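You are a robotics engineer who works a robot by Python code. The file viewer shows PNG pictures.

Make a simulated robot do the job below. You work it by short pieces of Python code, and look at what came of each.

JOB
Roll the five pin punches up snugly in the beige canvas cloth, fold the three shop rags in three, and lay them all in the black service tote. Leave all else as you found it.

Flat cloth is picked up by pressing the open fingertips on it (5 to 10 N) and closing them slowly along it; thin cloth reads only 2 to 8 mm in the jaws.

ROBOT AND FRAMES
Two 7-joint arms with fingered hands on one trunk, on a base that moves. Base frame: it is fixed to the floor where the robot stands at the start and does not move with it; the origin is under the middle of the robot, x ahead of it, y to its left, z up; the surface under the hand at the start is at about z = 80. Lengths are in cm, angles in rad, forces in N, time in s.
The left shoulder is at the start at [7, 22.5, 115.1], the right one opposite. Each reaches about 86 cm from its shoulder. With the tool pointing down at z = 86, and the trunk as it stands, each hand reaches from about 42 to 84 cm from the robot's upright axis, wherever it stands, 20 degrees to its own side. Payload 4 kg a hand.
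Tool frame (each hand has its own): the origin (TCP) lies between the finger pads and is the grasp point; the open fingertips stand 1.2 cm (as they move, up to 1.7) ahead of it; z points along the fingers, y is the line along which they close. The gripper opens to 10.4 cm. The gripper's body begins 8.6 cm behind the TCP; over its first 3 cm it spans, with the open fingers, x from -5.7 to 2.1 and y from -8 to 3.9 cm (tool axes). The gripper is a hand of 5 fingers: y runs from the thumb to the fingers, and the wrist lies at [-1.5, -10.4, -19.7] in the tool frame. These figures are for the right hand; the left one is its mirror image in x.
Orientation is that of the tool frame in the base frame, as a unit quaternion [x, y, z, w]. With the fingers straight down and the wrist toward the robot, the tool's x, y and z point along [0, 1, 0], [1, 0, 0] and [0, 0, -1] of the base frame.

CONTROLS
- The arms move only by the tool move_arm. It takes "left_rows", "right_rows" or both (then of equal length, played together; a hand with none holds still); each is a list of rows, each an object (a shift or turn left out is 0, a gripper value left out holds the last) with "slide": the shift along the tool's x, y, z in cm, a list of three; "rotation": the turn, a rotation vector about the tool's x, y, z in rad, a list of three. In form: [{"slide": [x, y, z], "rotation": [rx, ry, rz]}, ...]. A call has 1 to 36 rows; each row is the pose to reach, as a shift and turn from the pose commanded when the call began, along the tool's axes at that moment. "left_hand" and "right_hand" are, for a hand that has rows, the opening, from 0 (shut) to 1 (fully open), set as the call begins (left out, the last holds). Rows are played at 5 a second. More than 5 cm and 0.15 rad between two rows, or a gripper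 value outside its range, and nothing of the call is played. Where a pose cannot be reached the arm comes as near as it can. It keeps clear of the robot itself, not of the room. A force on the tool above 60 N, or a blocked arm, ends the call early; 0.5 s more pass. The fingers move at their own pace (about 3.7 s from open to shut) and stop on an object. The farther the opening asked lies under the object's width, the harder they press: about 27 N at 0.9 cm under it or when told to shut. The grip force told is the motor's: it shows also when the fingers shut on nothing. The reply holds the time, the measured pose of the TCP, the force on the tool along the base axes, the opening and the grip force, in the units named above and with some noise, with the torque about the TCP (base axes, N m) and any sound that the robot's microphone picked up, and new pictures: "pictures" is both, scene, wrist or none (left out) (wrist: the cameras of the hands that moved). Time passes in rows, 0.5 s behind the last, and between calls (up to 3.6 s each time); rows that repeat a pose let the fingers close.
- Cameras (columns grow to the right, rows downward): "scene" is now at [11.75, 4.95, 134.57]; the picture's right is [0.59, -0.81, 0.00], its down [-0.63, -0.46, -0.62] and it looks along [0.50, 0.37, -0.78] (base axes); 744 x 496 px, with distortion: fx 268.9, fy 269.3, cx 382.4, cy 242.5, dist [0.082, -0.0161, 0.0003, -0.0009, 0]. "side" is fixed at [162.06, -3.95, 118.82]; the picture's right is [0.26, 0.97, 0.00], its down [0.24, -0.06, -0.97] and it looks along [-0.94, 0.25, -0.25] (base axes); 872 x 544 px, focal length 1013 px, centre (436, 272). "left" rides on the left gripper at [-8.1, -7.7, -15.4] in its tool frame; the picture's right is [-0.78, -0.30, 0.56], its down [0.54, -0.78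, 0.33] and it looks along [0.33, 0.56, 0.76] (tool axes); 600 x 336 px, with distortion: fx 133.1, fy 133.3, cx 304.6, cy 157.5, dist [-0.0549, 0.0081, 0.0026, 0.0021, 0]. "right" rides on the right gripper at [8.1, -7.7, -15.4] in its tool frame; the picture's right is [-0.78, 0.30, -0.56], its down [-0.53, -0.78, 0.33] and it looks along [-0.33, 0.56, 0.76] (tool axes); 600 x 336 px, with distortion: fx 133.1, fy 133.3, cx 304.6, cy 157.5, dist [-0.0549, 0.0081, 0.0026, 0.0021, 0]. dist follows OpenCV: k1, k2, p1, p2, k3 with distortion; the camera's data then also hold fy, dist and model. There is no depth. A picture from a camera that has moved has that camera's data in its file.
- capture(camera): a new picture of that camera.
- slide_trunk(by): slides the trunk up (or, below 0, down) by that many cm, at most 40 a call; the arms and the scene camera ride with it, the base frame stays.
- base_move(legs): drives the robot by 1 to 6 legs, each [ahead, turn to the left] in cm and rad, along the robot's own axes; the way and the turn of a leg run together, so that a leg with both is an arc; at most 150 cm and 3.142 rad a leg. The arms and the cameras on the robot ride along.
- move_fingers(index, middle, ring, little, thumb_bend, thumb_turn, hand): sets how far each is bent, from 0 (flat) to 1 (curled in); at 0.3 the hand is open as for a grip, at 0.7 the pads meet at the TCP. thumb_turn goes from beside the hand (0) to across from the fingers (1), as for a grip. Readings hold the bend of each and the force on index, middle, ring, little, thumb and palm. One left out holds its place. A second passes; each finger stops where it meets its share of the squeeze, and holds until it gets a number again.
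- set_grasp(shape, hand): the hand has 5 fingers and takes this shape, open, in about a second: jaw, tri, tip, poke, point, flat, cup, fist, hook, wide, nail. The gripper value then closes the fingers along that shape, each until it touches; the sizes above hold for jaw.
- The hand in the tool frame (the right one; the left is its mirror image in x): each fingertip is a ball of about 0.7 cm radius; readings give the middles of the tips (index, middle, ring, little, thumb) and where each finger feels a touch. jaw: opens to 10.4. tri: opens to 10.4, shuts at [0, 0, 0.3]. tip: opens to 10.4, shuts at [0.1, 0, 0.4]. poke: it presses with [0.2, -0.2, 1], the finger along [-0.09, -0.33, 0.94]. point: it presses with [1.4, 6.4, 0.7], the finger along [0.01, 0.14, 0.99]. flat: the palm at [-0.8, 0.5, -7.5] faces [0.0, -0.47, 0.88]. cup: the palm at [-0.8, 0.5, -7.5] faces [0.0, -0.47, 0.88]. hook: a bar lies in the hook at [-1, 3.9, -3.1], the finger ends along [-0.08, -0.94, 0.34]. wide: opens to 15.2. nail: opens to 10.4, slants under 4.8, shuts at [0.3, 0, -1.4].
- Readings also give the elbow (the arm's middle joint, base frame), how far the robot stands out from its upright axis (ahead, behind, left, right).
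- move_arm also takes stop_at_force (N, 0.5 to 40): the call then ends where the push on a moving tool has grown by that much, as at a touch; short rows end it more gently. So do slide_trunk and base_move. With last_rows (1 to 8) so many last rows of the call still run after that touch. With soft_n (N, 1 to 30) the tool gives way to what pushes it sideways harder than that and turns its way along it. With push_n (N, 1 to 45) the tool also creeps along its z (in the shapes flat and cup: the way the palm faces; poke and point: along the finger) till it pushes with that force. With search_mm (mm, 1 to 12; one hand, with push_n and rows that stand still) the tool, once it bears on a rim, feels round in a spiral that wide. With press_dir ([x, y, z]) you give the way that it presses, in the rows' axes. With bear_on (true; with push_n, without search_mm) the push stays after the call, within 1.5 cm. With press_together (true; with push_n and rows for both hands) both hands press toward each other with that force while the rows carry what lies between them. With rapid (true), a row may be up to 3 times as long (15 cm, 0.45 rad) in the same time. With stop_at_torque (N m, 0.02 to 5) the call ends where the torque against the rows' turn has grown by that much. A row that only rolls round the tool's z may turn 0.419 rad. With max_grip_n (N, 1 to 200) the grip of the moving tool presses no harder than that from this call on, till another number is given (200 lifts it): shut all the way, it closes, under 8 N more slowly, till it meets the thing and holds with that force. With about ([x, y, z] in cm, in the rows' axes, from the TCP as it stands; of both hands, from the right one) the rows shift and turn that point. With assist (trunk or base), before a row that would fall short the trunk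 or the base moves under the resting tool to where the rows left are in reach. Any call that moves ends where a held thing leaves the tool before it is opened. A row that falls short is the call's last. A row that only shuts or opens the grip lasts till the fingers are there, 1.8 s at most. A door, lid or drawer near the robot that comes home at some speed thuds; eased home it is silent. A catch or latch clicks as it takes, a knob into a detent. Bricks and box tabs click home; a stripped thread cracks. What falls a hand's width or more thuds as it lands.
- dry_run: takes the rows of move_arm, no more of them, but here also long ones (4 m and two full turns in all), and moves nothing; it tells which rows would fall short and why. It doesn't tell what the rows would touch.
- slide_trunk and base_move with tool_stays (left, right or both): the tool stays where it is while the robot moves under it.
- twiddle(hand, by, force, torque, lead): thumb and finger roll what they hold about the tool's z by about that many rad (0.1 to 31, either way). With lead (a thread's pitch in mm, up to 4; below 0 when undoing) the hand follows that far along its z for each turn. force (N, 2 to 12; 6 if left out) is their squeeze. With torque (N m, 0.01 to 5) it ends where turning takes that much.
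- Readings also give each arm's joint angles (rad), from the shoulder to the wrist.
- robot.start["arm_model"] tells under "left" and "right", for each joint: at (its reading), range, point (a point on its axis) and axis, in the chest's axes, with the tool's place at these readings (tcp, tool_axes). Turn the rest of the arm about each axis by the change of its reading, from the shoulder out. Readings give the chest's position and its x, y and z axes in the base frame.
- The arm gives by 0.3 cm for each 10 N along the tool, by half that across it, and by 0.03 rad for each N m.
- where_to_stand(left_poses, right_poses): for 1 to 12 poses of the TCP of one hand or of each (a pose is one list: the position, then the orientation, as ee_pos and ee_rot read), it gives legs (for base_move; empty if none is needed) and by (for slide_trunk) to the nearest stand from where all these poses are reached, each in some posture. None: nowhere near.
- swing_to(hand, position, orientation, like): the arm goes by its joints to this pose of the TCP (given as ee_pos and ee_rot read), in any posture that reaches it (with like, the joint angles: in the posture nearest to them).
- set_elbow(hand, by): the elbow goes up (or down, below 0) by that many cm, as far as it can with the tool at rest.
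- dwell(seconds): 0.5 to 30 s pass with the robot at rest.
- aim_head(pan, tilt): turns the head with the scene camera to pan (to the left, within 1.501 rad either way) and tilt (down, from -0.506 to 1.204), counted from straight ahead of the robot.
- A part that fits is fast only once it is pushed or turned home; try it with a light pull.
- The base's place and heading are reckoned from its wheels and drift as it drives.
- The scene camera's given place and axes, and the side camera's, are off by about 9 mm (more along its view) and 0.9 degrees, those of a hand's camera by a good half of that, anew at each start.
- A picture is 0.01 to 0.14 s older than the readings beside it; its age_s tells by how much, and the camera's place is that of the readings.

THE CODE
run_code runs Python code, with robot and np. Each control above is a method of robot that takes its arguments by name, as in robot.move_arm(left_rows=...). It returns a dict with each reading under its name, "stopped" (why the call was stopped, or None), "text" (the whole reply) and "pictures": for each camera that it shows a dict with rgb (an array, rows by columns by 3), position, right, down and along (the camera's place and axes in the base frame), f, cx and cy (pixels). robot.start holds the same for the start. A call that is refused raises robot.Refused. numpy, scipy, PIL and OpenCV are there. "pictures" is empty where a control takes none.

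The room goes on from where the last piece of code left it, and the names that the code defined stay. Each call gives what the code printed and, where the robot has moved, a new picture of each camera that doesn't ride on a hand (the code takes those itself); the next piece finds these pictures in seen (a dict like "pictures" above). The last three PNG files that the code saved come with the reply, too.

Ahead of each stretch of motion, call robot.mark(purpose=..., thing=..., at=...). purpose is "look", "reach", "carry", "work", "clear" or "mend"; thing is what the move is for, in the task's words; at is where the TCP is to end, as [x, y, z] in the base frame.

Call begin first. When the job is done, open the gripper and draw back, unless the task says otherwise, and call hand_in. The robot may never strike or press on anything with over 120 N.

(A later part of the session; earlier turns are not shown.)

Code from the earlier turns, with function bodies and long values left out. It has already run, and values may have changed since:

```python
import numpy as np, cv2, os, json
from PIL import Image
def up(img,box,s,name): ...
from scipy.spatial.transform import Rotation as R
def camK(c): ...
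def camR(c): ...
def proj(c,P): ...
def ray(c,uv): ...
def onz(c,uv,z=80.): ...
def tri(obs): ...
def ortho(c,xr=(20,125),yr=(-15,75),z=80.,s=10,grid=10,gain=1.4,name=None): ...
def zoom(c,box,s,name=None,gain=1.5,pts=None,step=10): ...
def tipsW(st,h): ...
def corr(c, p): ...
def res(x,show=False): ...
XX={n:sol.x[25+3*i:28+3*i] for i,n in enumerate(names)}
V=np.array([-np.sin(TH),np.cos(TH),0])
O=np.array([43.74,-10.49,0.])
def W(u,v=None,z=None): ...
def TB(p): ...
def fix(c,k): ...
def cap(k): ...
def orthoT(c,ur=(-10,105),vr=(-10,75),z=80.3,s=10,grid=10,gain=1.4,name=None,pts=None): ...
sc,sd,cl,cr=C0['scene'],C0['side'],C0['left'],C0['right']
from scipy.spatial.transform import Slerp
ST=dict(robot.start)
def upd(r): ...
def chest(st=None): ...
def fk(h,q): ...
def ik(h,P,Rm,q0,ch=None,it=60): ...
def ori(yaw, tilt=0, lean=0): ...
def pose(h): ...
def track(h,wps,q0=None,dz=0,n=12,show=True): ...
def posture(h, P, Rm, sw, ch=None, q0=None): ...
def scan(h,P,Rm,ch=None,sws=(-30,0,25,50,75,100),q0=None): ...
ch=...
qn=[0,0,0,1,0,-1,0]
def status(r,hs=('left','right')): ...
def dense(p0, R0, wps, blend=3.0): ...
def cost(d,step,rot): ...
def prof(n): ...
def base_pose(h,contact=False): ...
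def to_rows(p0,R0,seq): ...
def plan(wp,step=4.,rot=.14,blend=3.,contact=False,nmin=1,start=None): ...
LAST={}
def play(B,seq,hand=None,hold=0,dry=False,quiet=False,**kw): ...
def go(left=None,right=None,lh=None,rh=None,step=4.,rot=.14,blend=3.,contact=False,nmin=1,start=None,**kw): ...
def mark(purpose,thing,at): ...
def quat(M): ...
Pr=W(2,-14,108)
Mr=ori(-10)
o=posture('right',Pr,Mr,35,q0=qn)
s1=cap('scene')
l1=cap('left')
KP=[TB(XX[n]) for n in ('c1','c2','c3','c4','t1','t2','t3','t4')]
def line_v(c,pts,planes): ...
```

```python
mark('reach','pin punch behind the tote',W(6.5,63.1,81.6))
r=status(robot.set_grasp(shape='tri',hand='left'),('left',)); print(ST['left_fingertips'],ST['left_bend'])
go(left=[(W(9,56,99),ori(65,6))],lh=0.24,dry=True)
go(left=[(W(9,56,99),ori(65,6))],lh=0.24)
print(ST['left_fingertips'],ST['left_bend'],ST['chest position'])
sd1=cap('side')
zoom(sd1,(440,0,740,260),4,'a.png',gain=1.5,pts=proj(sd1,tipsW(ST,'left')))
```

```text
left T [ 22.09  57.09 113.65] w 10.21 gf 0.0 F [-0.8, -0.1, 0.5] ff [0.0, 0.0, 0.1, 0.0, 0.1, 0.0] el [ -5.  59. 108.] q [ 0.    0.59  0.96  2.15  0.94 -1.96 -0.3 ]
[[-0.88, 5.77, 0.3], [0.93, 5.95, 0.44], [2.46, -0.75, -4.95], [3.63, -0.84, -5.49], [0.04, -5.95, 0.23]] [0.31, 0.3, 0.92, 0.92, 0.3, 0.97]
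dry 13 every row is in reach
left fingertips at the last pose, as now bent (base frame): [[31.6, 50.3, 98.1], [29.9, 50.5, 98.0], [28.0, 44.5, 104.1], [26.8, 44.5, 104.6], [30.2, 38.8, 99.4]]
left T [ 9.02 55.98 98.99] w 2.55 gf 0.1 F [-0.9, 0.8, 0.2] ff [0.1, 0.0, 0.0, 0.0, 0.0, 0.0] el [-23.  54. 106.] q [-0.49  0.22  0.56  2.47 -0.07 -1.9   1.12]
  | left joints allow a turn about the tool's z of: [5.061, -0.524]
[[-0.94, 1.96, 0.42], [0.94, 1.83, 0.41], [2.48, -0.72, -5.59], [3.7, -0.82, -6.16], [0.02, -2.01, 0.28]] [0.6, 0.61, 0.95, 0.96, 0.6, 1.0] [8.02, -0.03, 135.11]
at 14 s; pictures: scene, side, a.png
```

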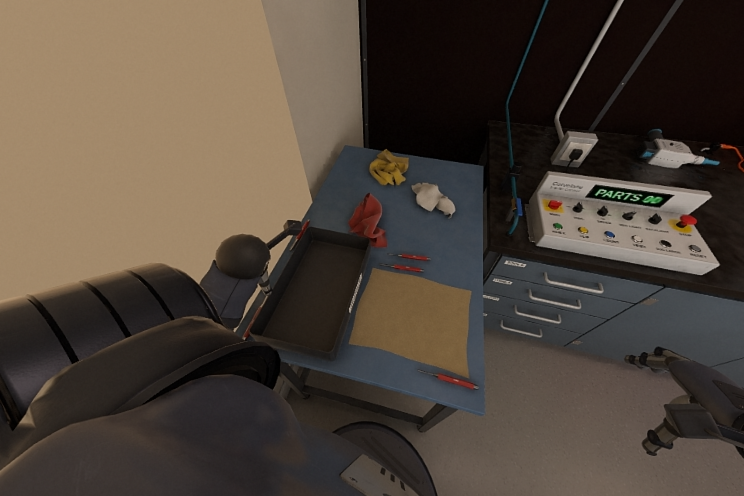

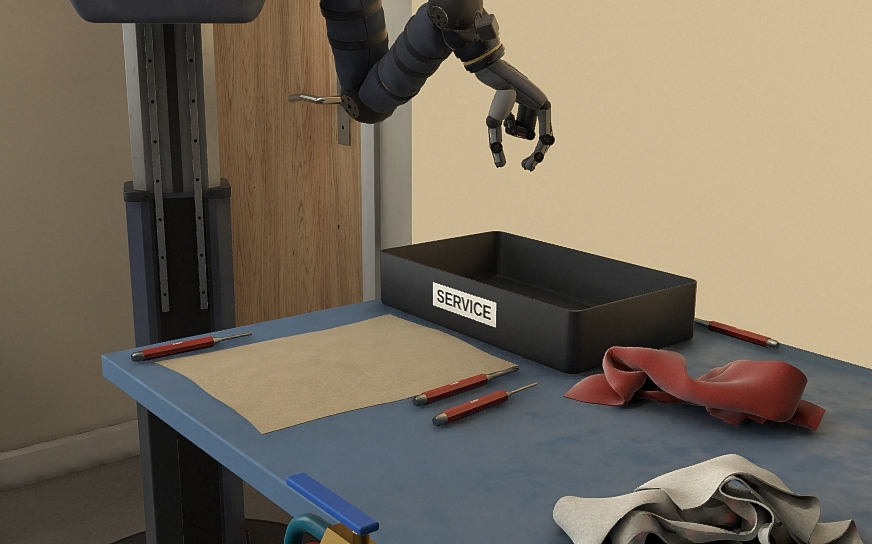

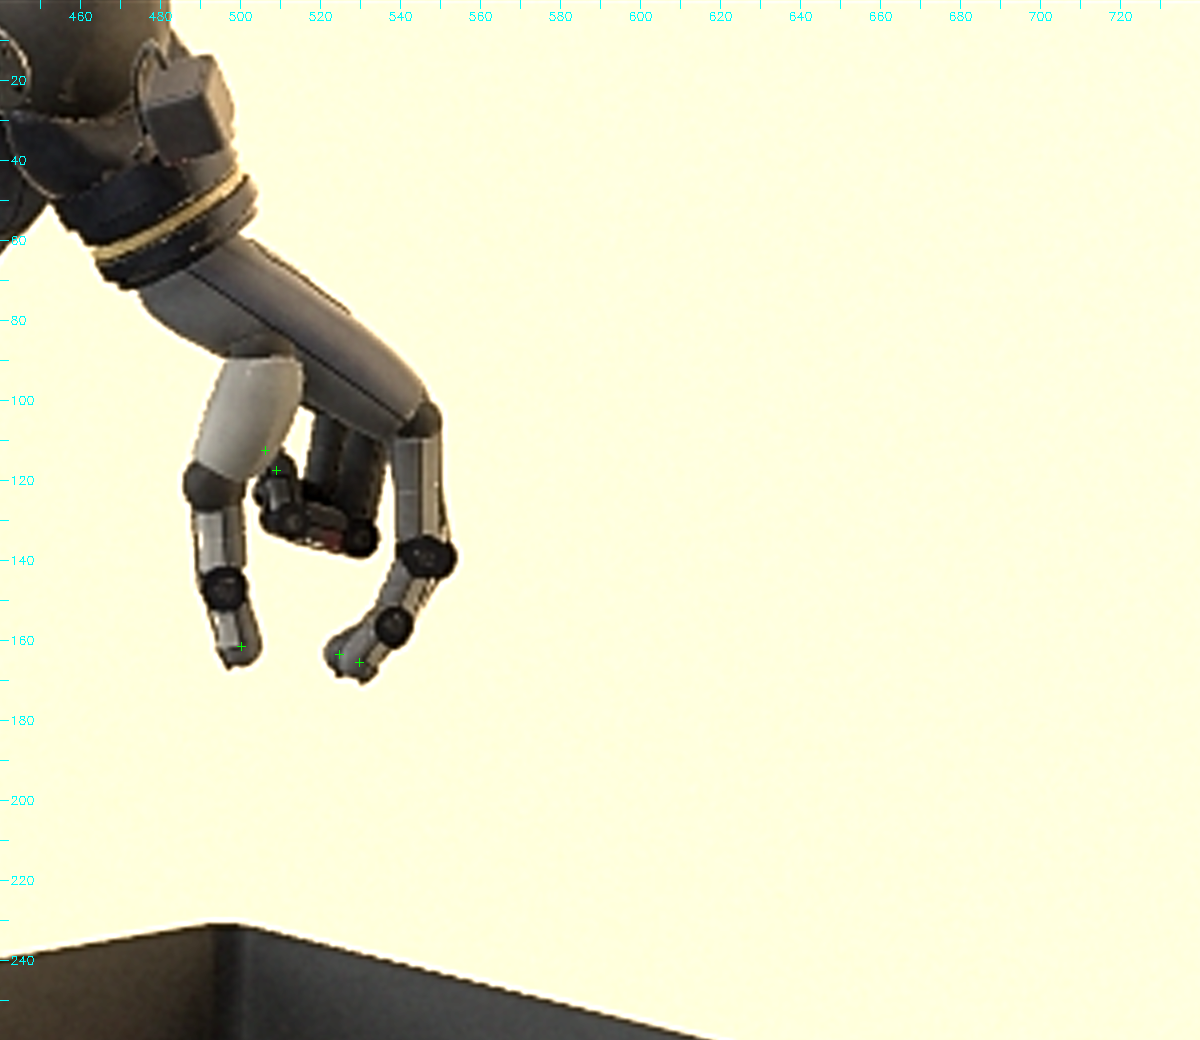

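```python
def intool(c,uv,h,x=0.):
    p,M=pose(h); o=M.T@(np.array(c['position'])-p); d=ray(c,uv)@M
    return o+d*((x-o[0])/d[:,0])[:,None]
px=lambda L:[(440+a/4,b/4) for a,b in L]
th=intool(sd1,px([(228,667),(214,640),(203,590),(195,550),(184,485),(200,420),(222,360),(170,330),(125,287)]),'left',0.)
fi=intool(sd1,px([(378,672),(412,628),(458,557),(443,480),(442,415),(400,360),(350,310),(250,235)]),'left',-.9)
print(th[:,1:].round(2).tolist()); print(fi[:,1:].round(2).tolist())
print('joints thumb',intool(sd1,px([(226,588),(208,485),(262,350)]),'left',0)[:,1:].round(2).tolist(),'index',intool(sd1,px([(393,626),(425,556),(421,418)]),'left',-.9)[:,1:].round(2).tolist())
for t in (0,6,10,13,16,19):
    a=np.radians(t); f=lambda P:np.c_[P[:,1]*np.cos(a)-P[:,2]*np.sin(a),-P[:,1]*np.sin(a)-P[:,2]*np.cos(a)]
    A,Bq=f(th),f(fi); z0=1.1+1.9*np.sin(a)
    m=A[:,1]+z0<8.0
    print(t,'thumb min v below rim %.2f'%(63.1+A[m,0].min()),'fingers max v %.2f'%(63.1+Bq[:,0].max()))
l1=cap('left')
orthoT(l1,ur=(-5,25),vr=(52,72),z=80.85,s=30,grid=5,gain=1.6,name='a.png')
```

```text
[[-2.4, 1.05], [-3.01, 0.16], [-3.61, -1.51], [-4.05, -2.84], [-4.7, -5.0], [-4.4, -7.21], [-3.87, -9.27], [-5.79, -10.09], [-7.51, -11.35]]
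[[2.7, 0.73], [3.73, -0.87], [5.07, -3.42], [4.17, -5.99], [3.84, -8.16], [2.1, -9.86], [0.12, -11.35], [-3.66, -13.47]]
joints thumb [[-2.8, -1.64], [-3.86, -5.07], [-2.51, -9.72]] index [[3.04, -0.89], [3.87, -3.36], [3.1, -8.0]]
0 thumb min v below rim 58.40 fingers max v 68.17
6 thumb min v below rim 58.95 fingers max v 68.50
10 thumb min v below rim 59.34 fingers max v 68.68
13 thumb min v below rim 59.64 fingers max v 68.81
16 thumb min v below rim 59.96 fingers max v 69.04
19 thumb min v below rim 60.18 fingers max v 69.39
at 14 s; pictures: a.png
```

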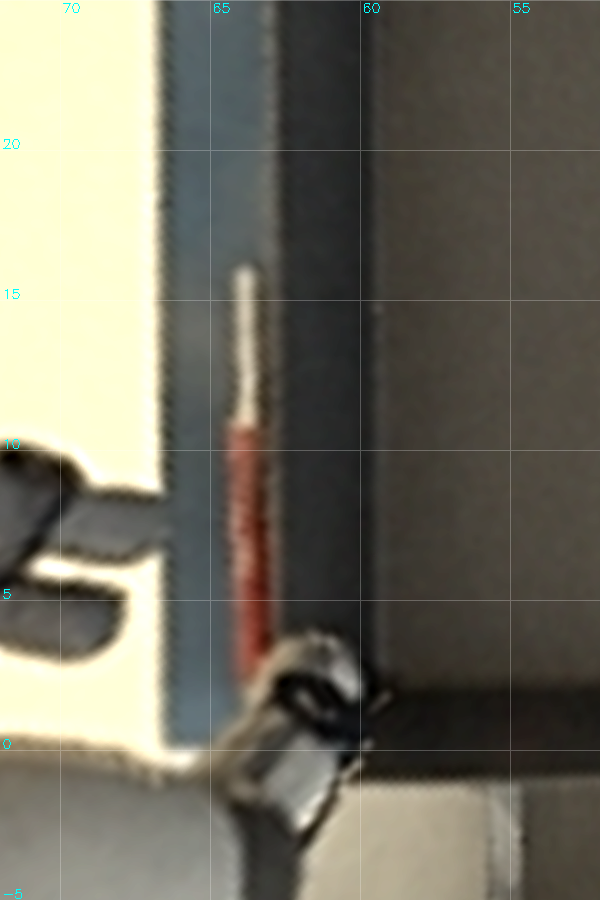

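```python
go(left=[(W(6.6,63.6,91),ori(89,9))],lh=0.2)
print(ST['left_fingertips'])
l1=cap('left'); sd1=cap('side')
a=orthoT(l1,ur=(-5,25),vr=(54,72),z=80.85,s=30,grid=5,gain=1.6); b=orthoT(l1,ur=(-5,25),vr=(54,72),z=87.55,s=30,grid=5,gain=2.2)
Image.fromarray(np.hstack([a,b])).save('a.png')
zoom(l1,(0,0,600,336),2.4,'b.png',gain=1.2,step=20,pts=proj(l1,tipsW(ST,'left')))
```

```text
left T [ 6.5  63.59 90.97] w 2.12 gf 0.0 F [-0.8, 0.8, 0.9] ff [0.1, 0.0, 0.1, 0.1, 0.1, 0.1] el [-26.  56. 108.] q [-0.6   0.22  0.66  2.18  0.03 -1.74  1.48]
  | left joints allow a turn about the tool's z of: [4.887, -0.349]
[[-0.92, 1.7, 0.35], [0.87, 1.78, 0.36], [2.47, -0.64, -5.48], [3.71, -0.77, -6.19], [0.05, -1.79, 0.26]]
at 15 s; pictures: scene, side, a.png, b.png
```

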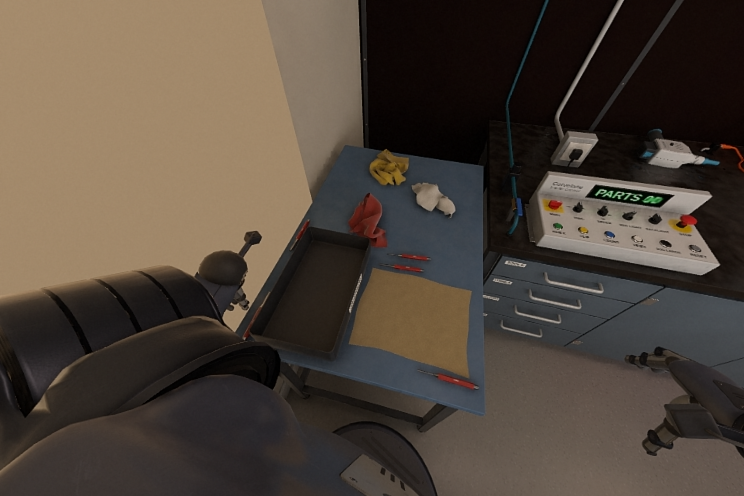

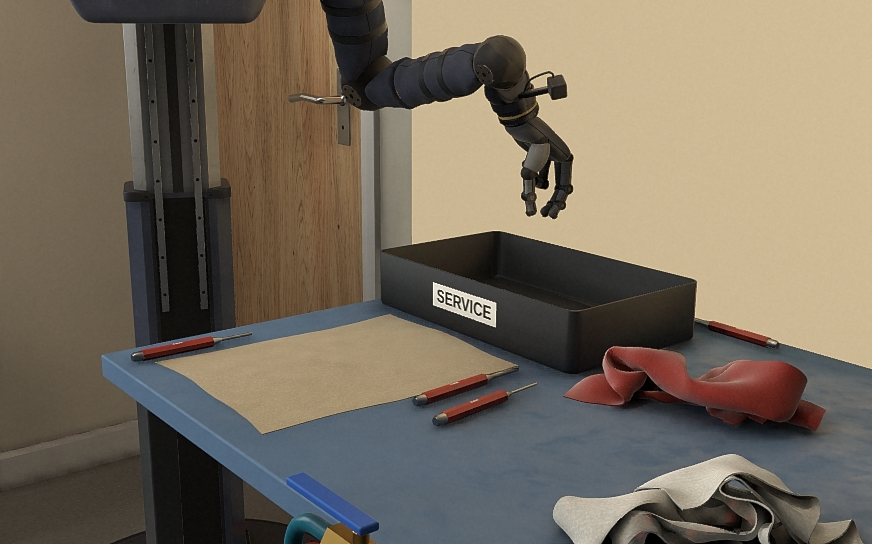

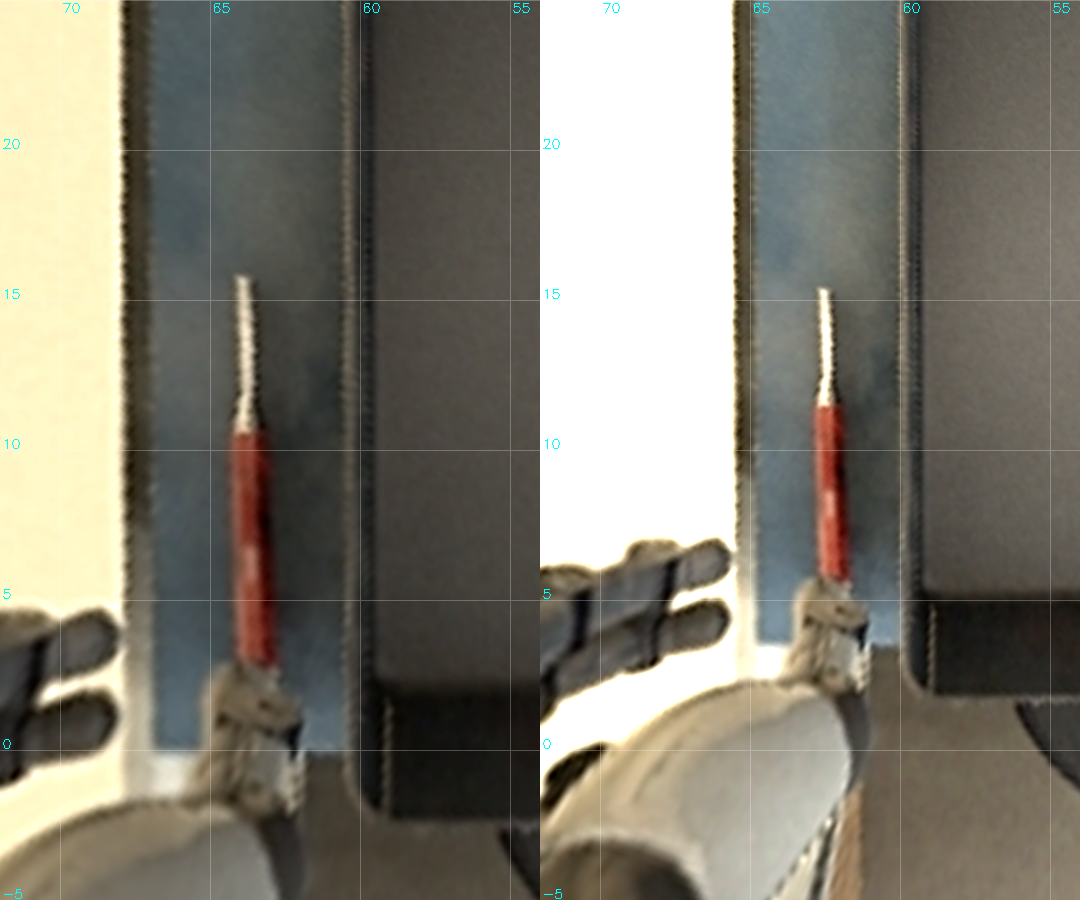

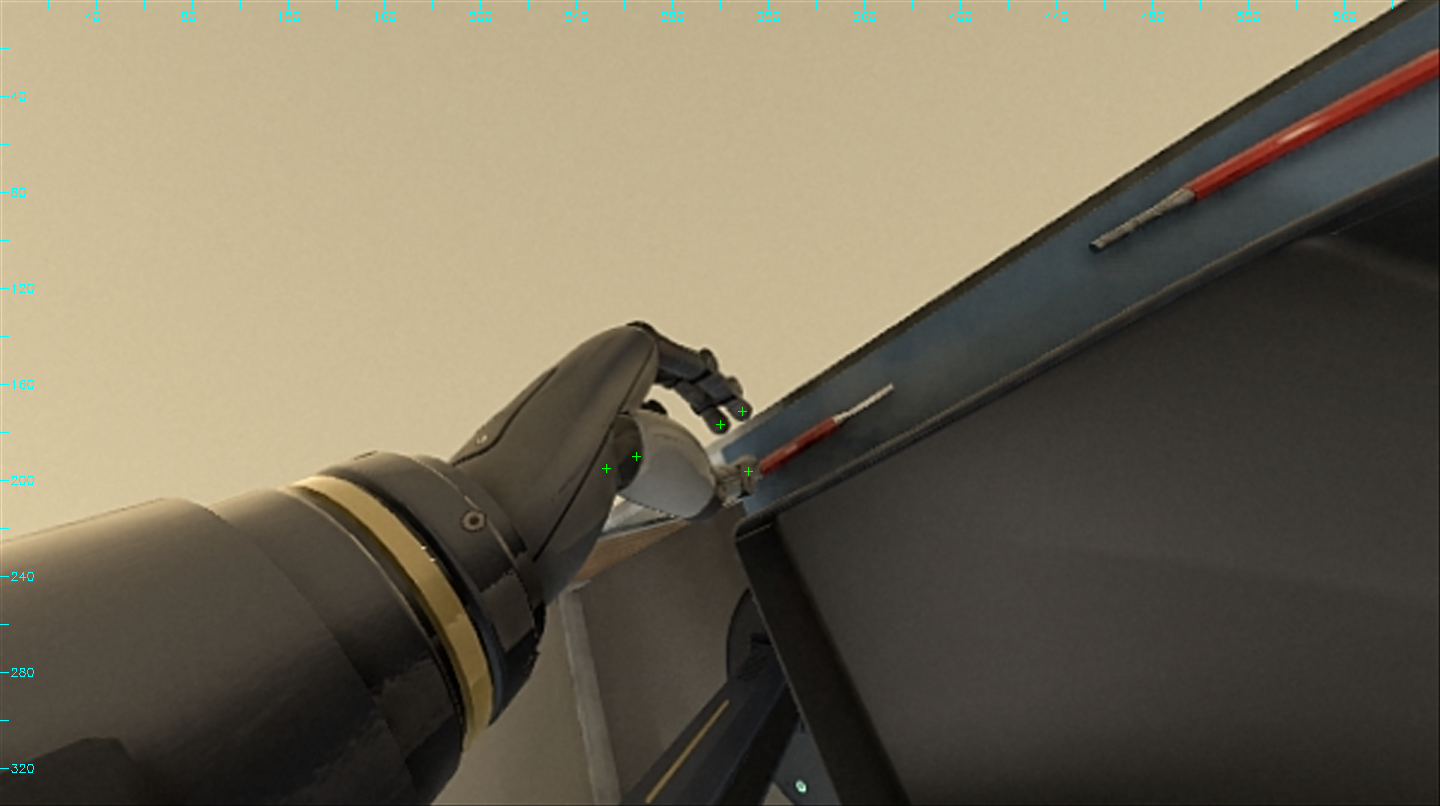

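```python
MD=ori(92,9.5)
go(left=[(W(6.4,63.8,88),MD),(W(6.4,63.8,81.45),MD)],step=1.2,stop_at_force=6,blend=1)
print(ST['left_fingertips'], TB(tipsW(ST,'left')))
l1=cap('left')
zoom(l1,(240,110,420,240),7,'a.png',gain=1.6,step=10,pts=proj(l1,tipsW(ST,'left')))
```

```text
left T [ 6.39 63.79 81.51] w 2.12 gf 0.1 F [-0.6, 0.4, 1.1] ff [0.2, 0.0, 0.0, 0.0, 0.1, 0.1] el [-25.  55. 107.] q [-0.58  0.22  0.54  1.9  -0.03 -1.5   1.61]
  | left joints allow a turn about the tool's z of: [1.396, -3.142]
[[-0.92, 1.7, 0.35], [0.87, 1.78, 0.36], [2.47, -0.64, -5.48], [3.71, -0.77, -6.19], [0.05, -1.79, 0.26]] [[ 7.258 65.429 80.874]
 [ 5.466 65.455 80.861]
 [ 3.942 64.006 87.033]
 [ 2.707 63.962 87.762]
 [ 6.39  61.977 81.555]]
at 20 s; pictures: scene, side, a.png
```

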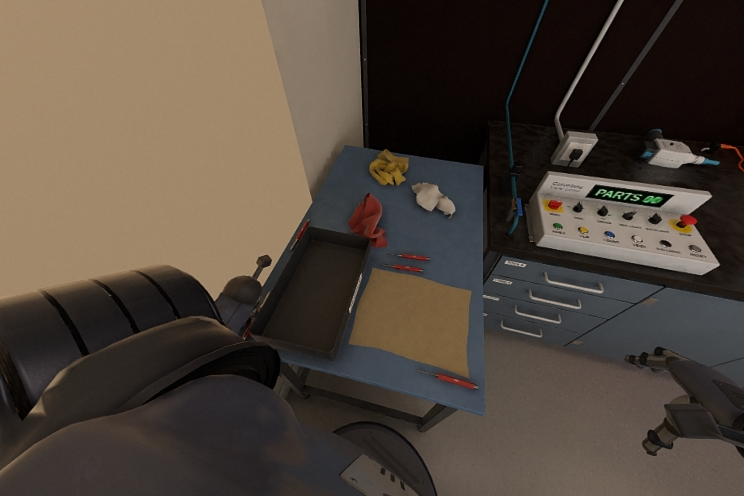

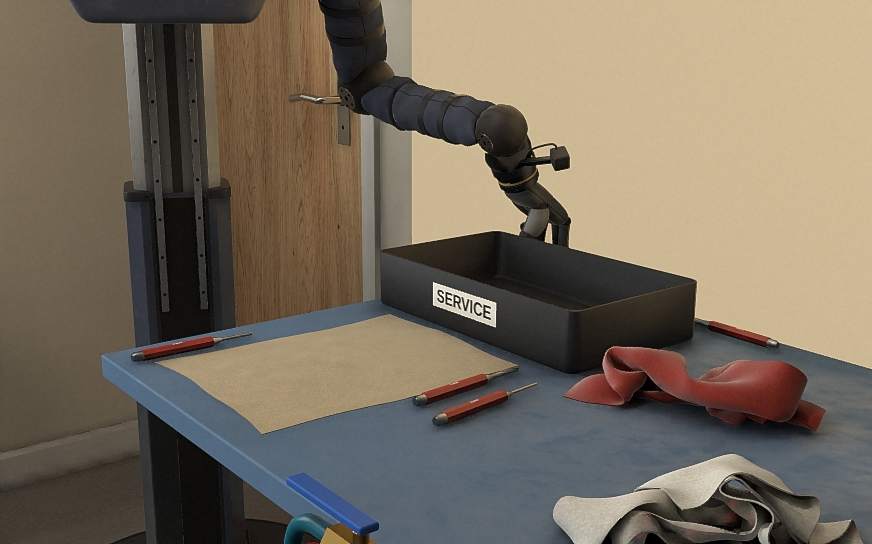

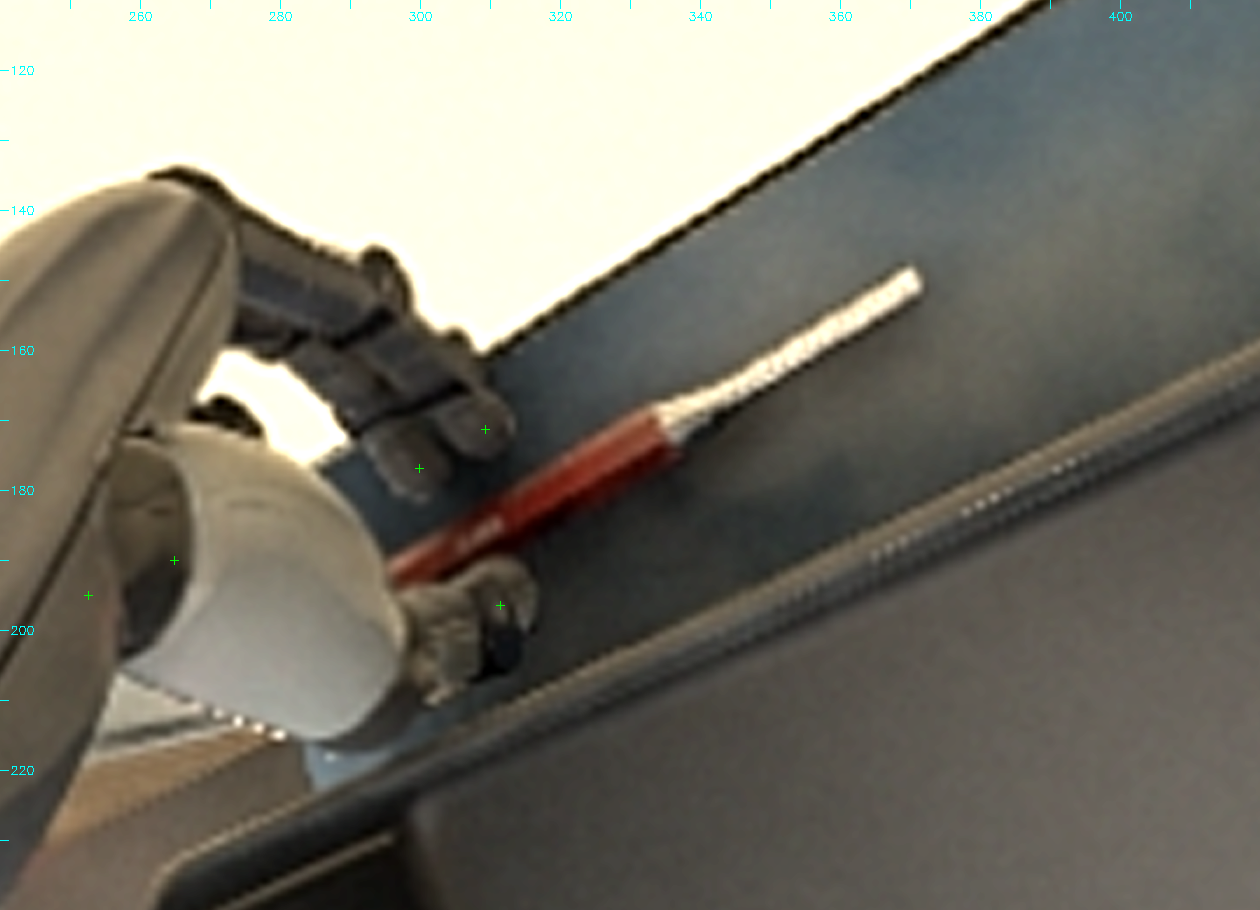

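```python
go(left=[(W(6.4,63.75,81.22),MD)],lh=0.0,hold=4,max_grip_n=12)
print(ST['left_fingertips'], TB(tipsW(ST,'left'))[[0,1,4]])
if 0.8<ST['left_gripper_width']<1.6:
    mark('carry','pin punch',W(19.7,13.1,81.3))
    go(left=[(W(6.4,63.9,85),MD),(W(6.6,63.2,91.5),MD)],step=2,blend=2)
l1=cap('left')
zoom(l1,(240,110,420,240),7,'a.png',gain=1.6,step=10,pts=proj(l1,tipsW(ST,'left')))
```

```text
left T [ 6.46 63.76 81.32] w 0.61 gf 5.3 F [-0.5, 0.0, 5.0] ff [3.4, 1.7, 0.0, 0.1, 5.0, 0.0] el [-26.  55. 107.] q [-0.57  0.21  0.54  1.9  -0.04 -1.48  1.62]
  | left joints allow a turn about the tool's z of: [1.396, -3.142]
[[-0.78, 0.63, 0.36], [0.88, 0.7, 0.43], [2.48, -0.77, -5.9], [3.58, -0.79, -6.47], [0.02, -1.44, 0.3]] [[ 7.223 64.347 80.868]
 [ 5.563 64.342 80.776]
 [ 6.498 62.286 81.258]]
at 21 s; pictures: scene, side, a.png
```

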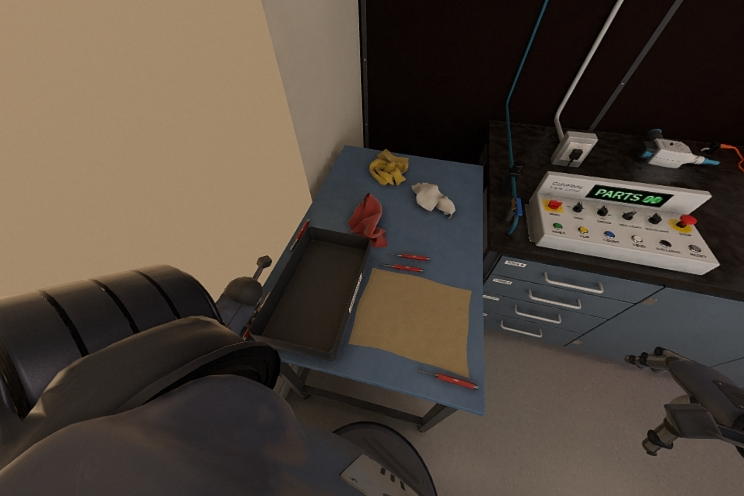

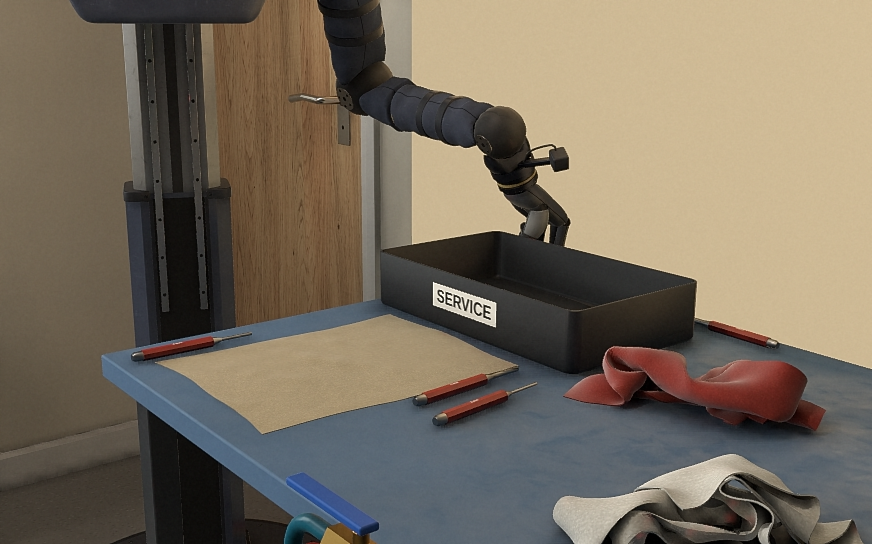

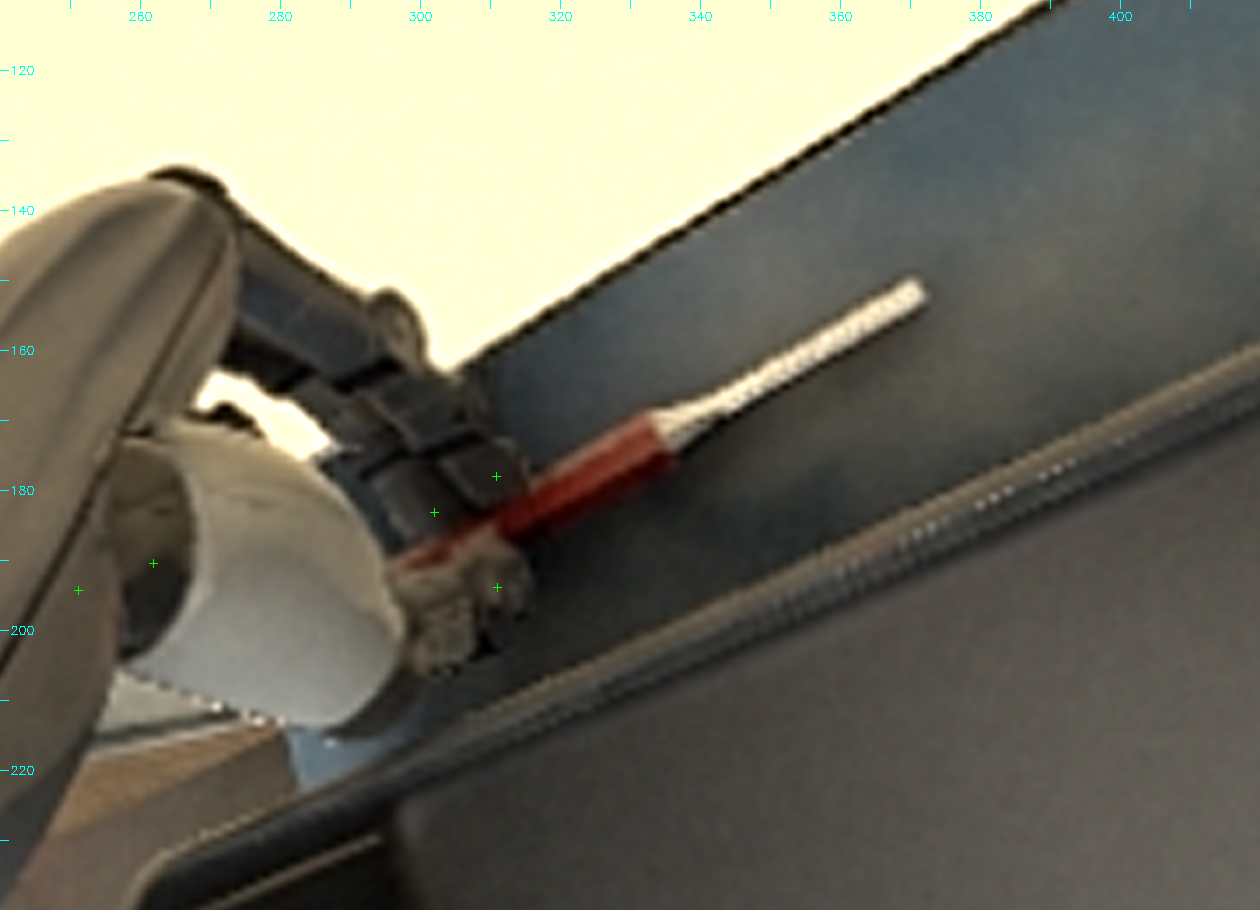

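```python
mark('mend','pin punch behind the tote',W(6.4,63.6,80.9))
go(left=[(W(6.4,63.6,81.25),MD)],lh=0.16,hold=1)
go(left=[(W(6.4,63.6,80.95),MD)],nmin=2)
print(ST['left_fingertips'], TB(tipsW(ST,'left'))[[0,1,4]])
```

```text
left T [ 6.43 63.63 81.25] w 1.45 gf 0.1 F [1.3, 0.3, 3.2] ff [2.8, 0.6, 0.0, 0.0, 0.4, 0.1] el [-25.  55. 107.] q [-0.57  0.21  0.54  1.89 -0.04 -1.49  1.62]
  | left joints allow a turn about the tool's z of: [1.396, -3.142]
left T [ 6.41 63.58 81.27] w 1.57 gf 0.0 F [1.0, 0.2, 10.6] ff [8.3, 0.9, 0.0, 0.0, 0.0, 0.1] el [-25.  55. 107.] q [-0.57  0.21  0.53  1.89 -0.04 -1.49  1.62]
  | left joints allow a turn about the tool's z of: [1.571, -3.142]
[[-0.84, 0.93, 0.33], [0.89, 1.13, 0.44], [2.48, -0.77, -5.9], [3.58, -0.79, -6.47], [-0.01, -1.66, 0.21]] [[ 7.223 64.472 80.793]
 [ 5.488 64.598 80.656]
 [ 6.473 61.91  81.329]]
at 23 s; pictures: scene, side
```

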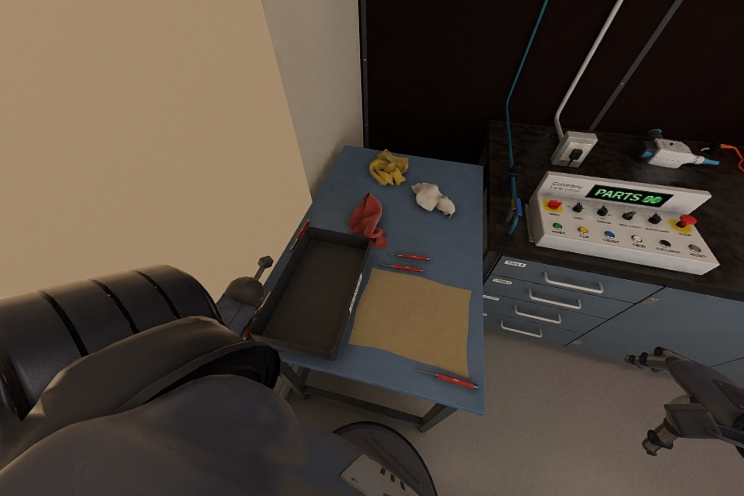

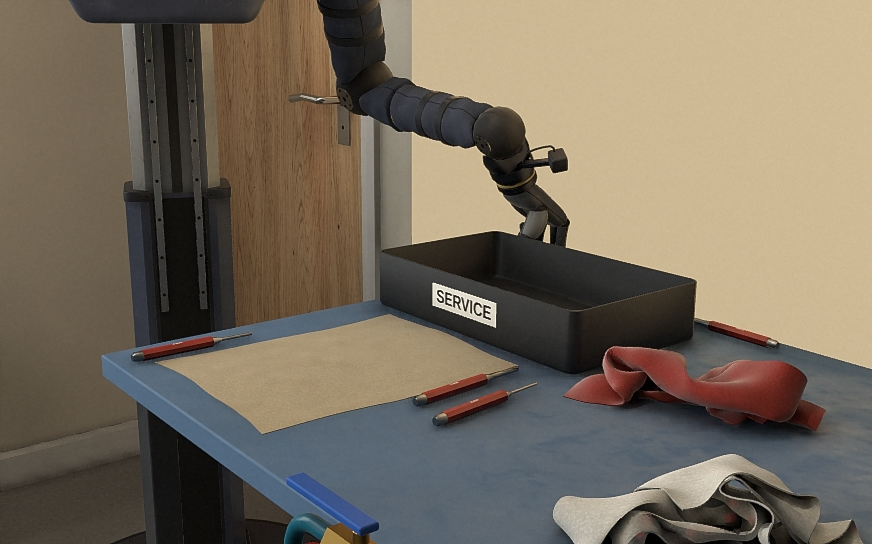

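```python
mark('reach','pin punch behind the tote',W(6.4,63.8,81.2))
MD=ori(92,5)
go(left=[(W(6.4,63.8,81.2),MD)],lh=0.0,hold=4,nmin=2,contact=True,max_grip_n=12)
print(ST['left_fingertips'], TB(tipsW(ST,'left'))[[0,1,4]])
if 0.5<ST['left_gripper_width']<1.6:
    mark('carry','pin punch',W(19.7,13.1,81.3))
    go(left=[(W(6.4,64.2,84),MD),(W(6.6,63.2,91.5),ori(90,5))],step=2,blend=2,contact=True)
print(ST['left_fingertips'])
l1=cap('left')
zoom(l1,(240,110,420,240),7,'a.png',gain=1.6,step=10,pts=proj(l1,tipsW(ST,'left')))
```

```text
left T [ 6.38 63.81 81.25] w 0.7 gf 11.6 F [-0.6, 0.9, 5.9] ff [5.4, 5.1, 0.1, 0.0, 11.5, 0.0] el [-25.  55. 107.] q [-0.57  0.21  0.49  1.89 -0.13 -1.5   1.68]
  | left joints allow a turn about the tool's z of: [1.571, -3.316]
[[-0.77, 0.7, 0.37], [0.87, 0.85, 0.32], [2.45, -0.62, -6.31], [3.61, -0.69, -6.8], [-0.02, -1.42, 0.31]] [[ 7.123 64.504 80.82 ]
 [ 5.478 64.595 80.849]
 [ 6.453 62.371 81.073]]
STOPPED: stopped in row 4 (left hand): the held thing left the tool; the commanded pose is now the measured one
left T [ 6.47 63.97 85.93] w 0.0 gf 2.2 F [-0.9, 1.6, -0.1] ff [0.1, 0.1, 0.0, 0.0, 0.0, 0.1] el [-26.  56. 108.] q [-0.59  0.23  0.54  2.04 -0.1  -1.63  1.61]
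  | left joints allow a turn about the tool's z of: [1.222, -3.316] / stopped in row 4 (left hand): the held thing left the tool; the commanded pose is now the measured one
  off left 5.62 0.024
[[-0.88, 0.5, 0.51], [0.8, 0.46, 0.39], [2.49, -0.85, -5.73], [3.58, -0.89, -6.35], [-0.02, -0.79, 0.36]]
at 26 s; pictures: scene, side, a.png
```

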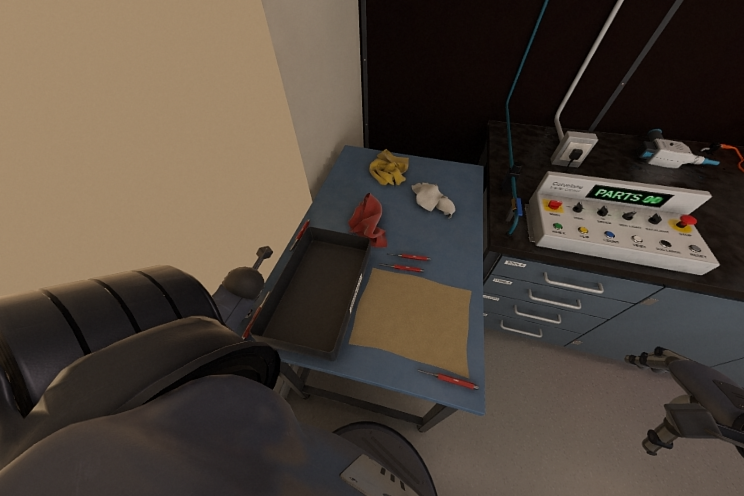

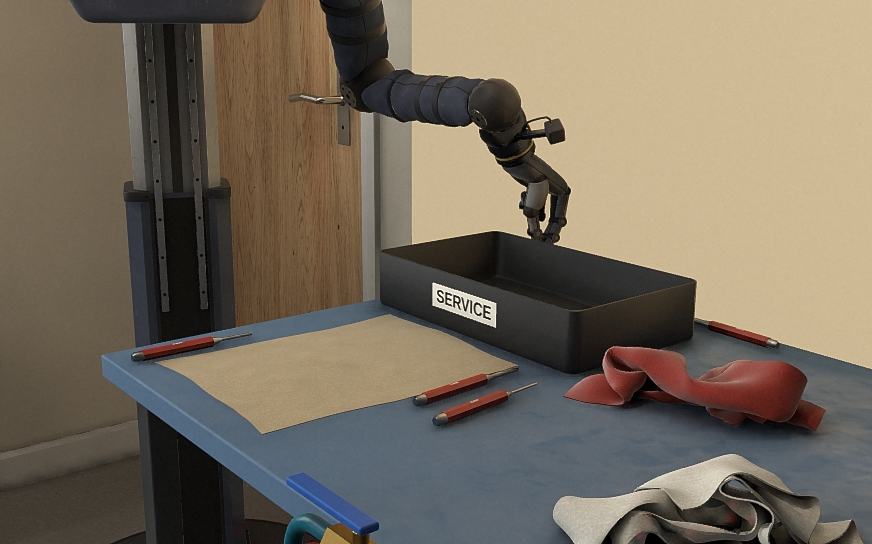

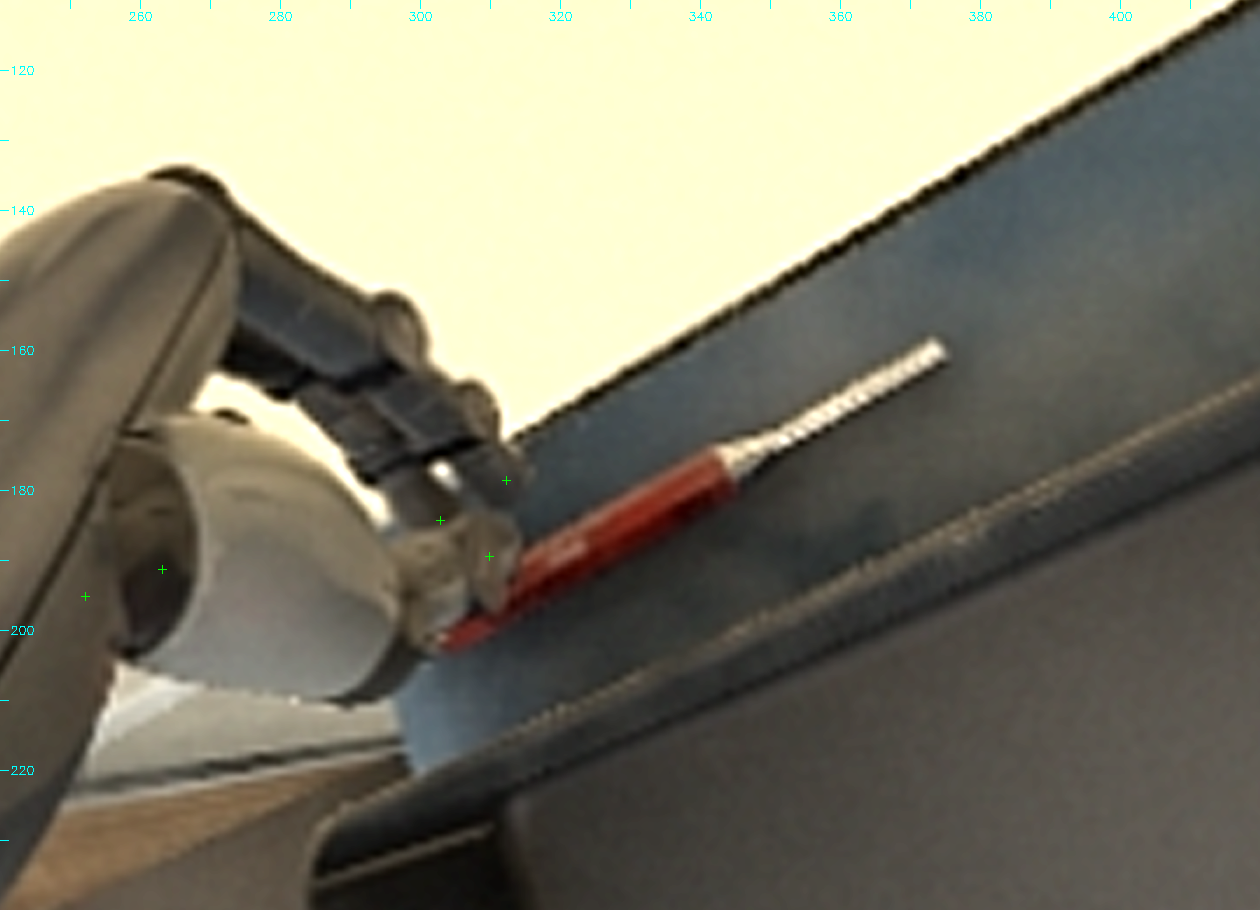

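```python
print(sorted(os.listdir('pics'))[-12:])
ims=[orthoT(l1,ur=(-2,20),vr=(56,69),z=z,s=36,grid=1 if 0 else 2,gain=1.6) for z in (80.45,87.4)]
Image.fromarray(np.hstack(ims)).save('a.png')
print(TB(l1['position']))
```

```text
['026_side.json', '026_side.png', '029_scene.json', '029_scene.png', '029_side.json', '029_side.png', '032_left.json', '032_left.png', '033_scene.json', '033_scene.png', '033_side.json', '033_side.png']
[ 14.493  57.986 101.98 ]
at 26 s; pictures: a.png
```

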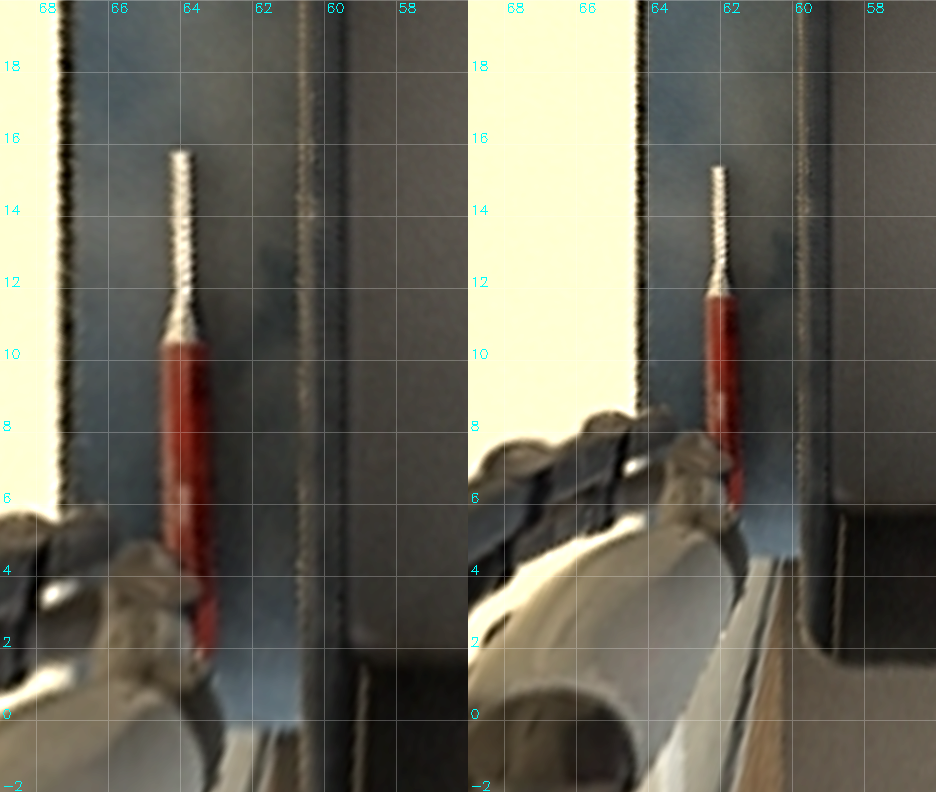

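```python
import glob
def loadpic(f):
    d=json.load(open(f)); d=d.get('camera',d) if isinstance(d.get('camera'),dict) else d
    d['rgb']=np.array(Image.open(f.replace('.json','.png')).convert('RGB')); return d
fs=sorted(glob.glob('pics/*left.json')); print(fs); print(open(fs[-1]).read()[:400])
LP=[fix(loadpic(f),'left') for f in fs]
for c in LP: print(TB(c['position']))
rows=[]
for c in LP[-7:]:
    rows.append(orthoT(c,ur=(0,50),vr=(60,68),z=80.6,s=22,grid=2,gain=1.6))
Image.fromarray(np.hstack(rows)).save('a.png')
```

```text
['pics/000_left.json', 'pics/002_left.json', 'pics/009_left.json', 'pics/016_left.json', 'pics/018_left.json', 'pics/022_left.json', 'pics/025_left.json', 'pics/032_left.json']
{"position": [35.14, 48.58, 101.88], "right": [0.8454, 0.0011, -0.5342], "down": [-0.1631, -0.9518, -0.26], "along": [-0.5087, 0.307, -0.8044], "f": 133.1, "cx": 304.6, "cy": 157.5, "fy": 133.3, "dist": [-0.0549, 0.0081, 0.0026, 0.0021, 0], "model": "radial", "age_s": 0.114}
[  4.738  55.909 109.222]
[  4.738  55.909 109.222]
[ 12.172  52.793 129.182]
[ 13.578  47.366 115.205]
[ 14.157  58.485 107.514]
[14.395 59.213 98.045]
[14.316 59.155 97.912]
[ 14.493  57.986 101.98 ]
at 26 s; pictures: a.png
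```

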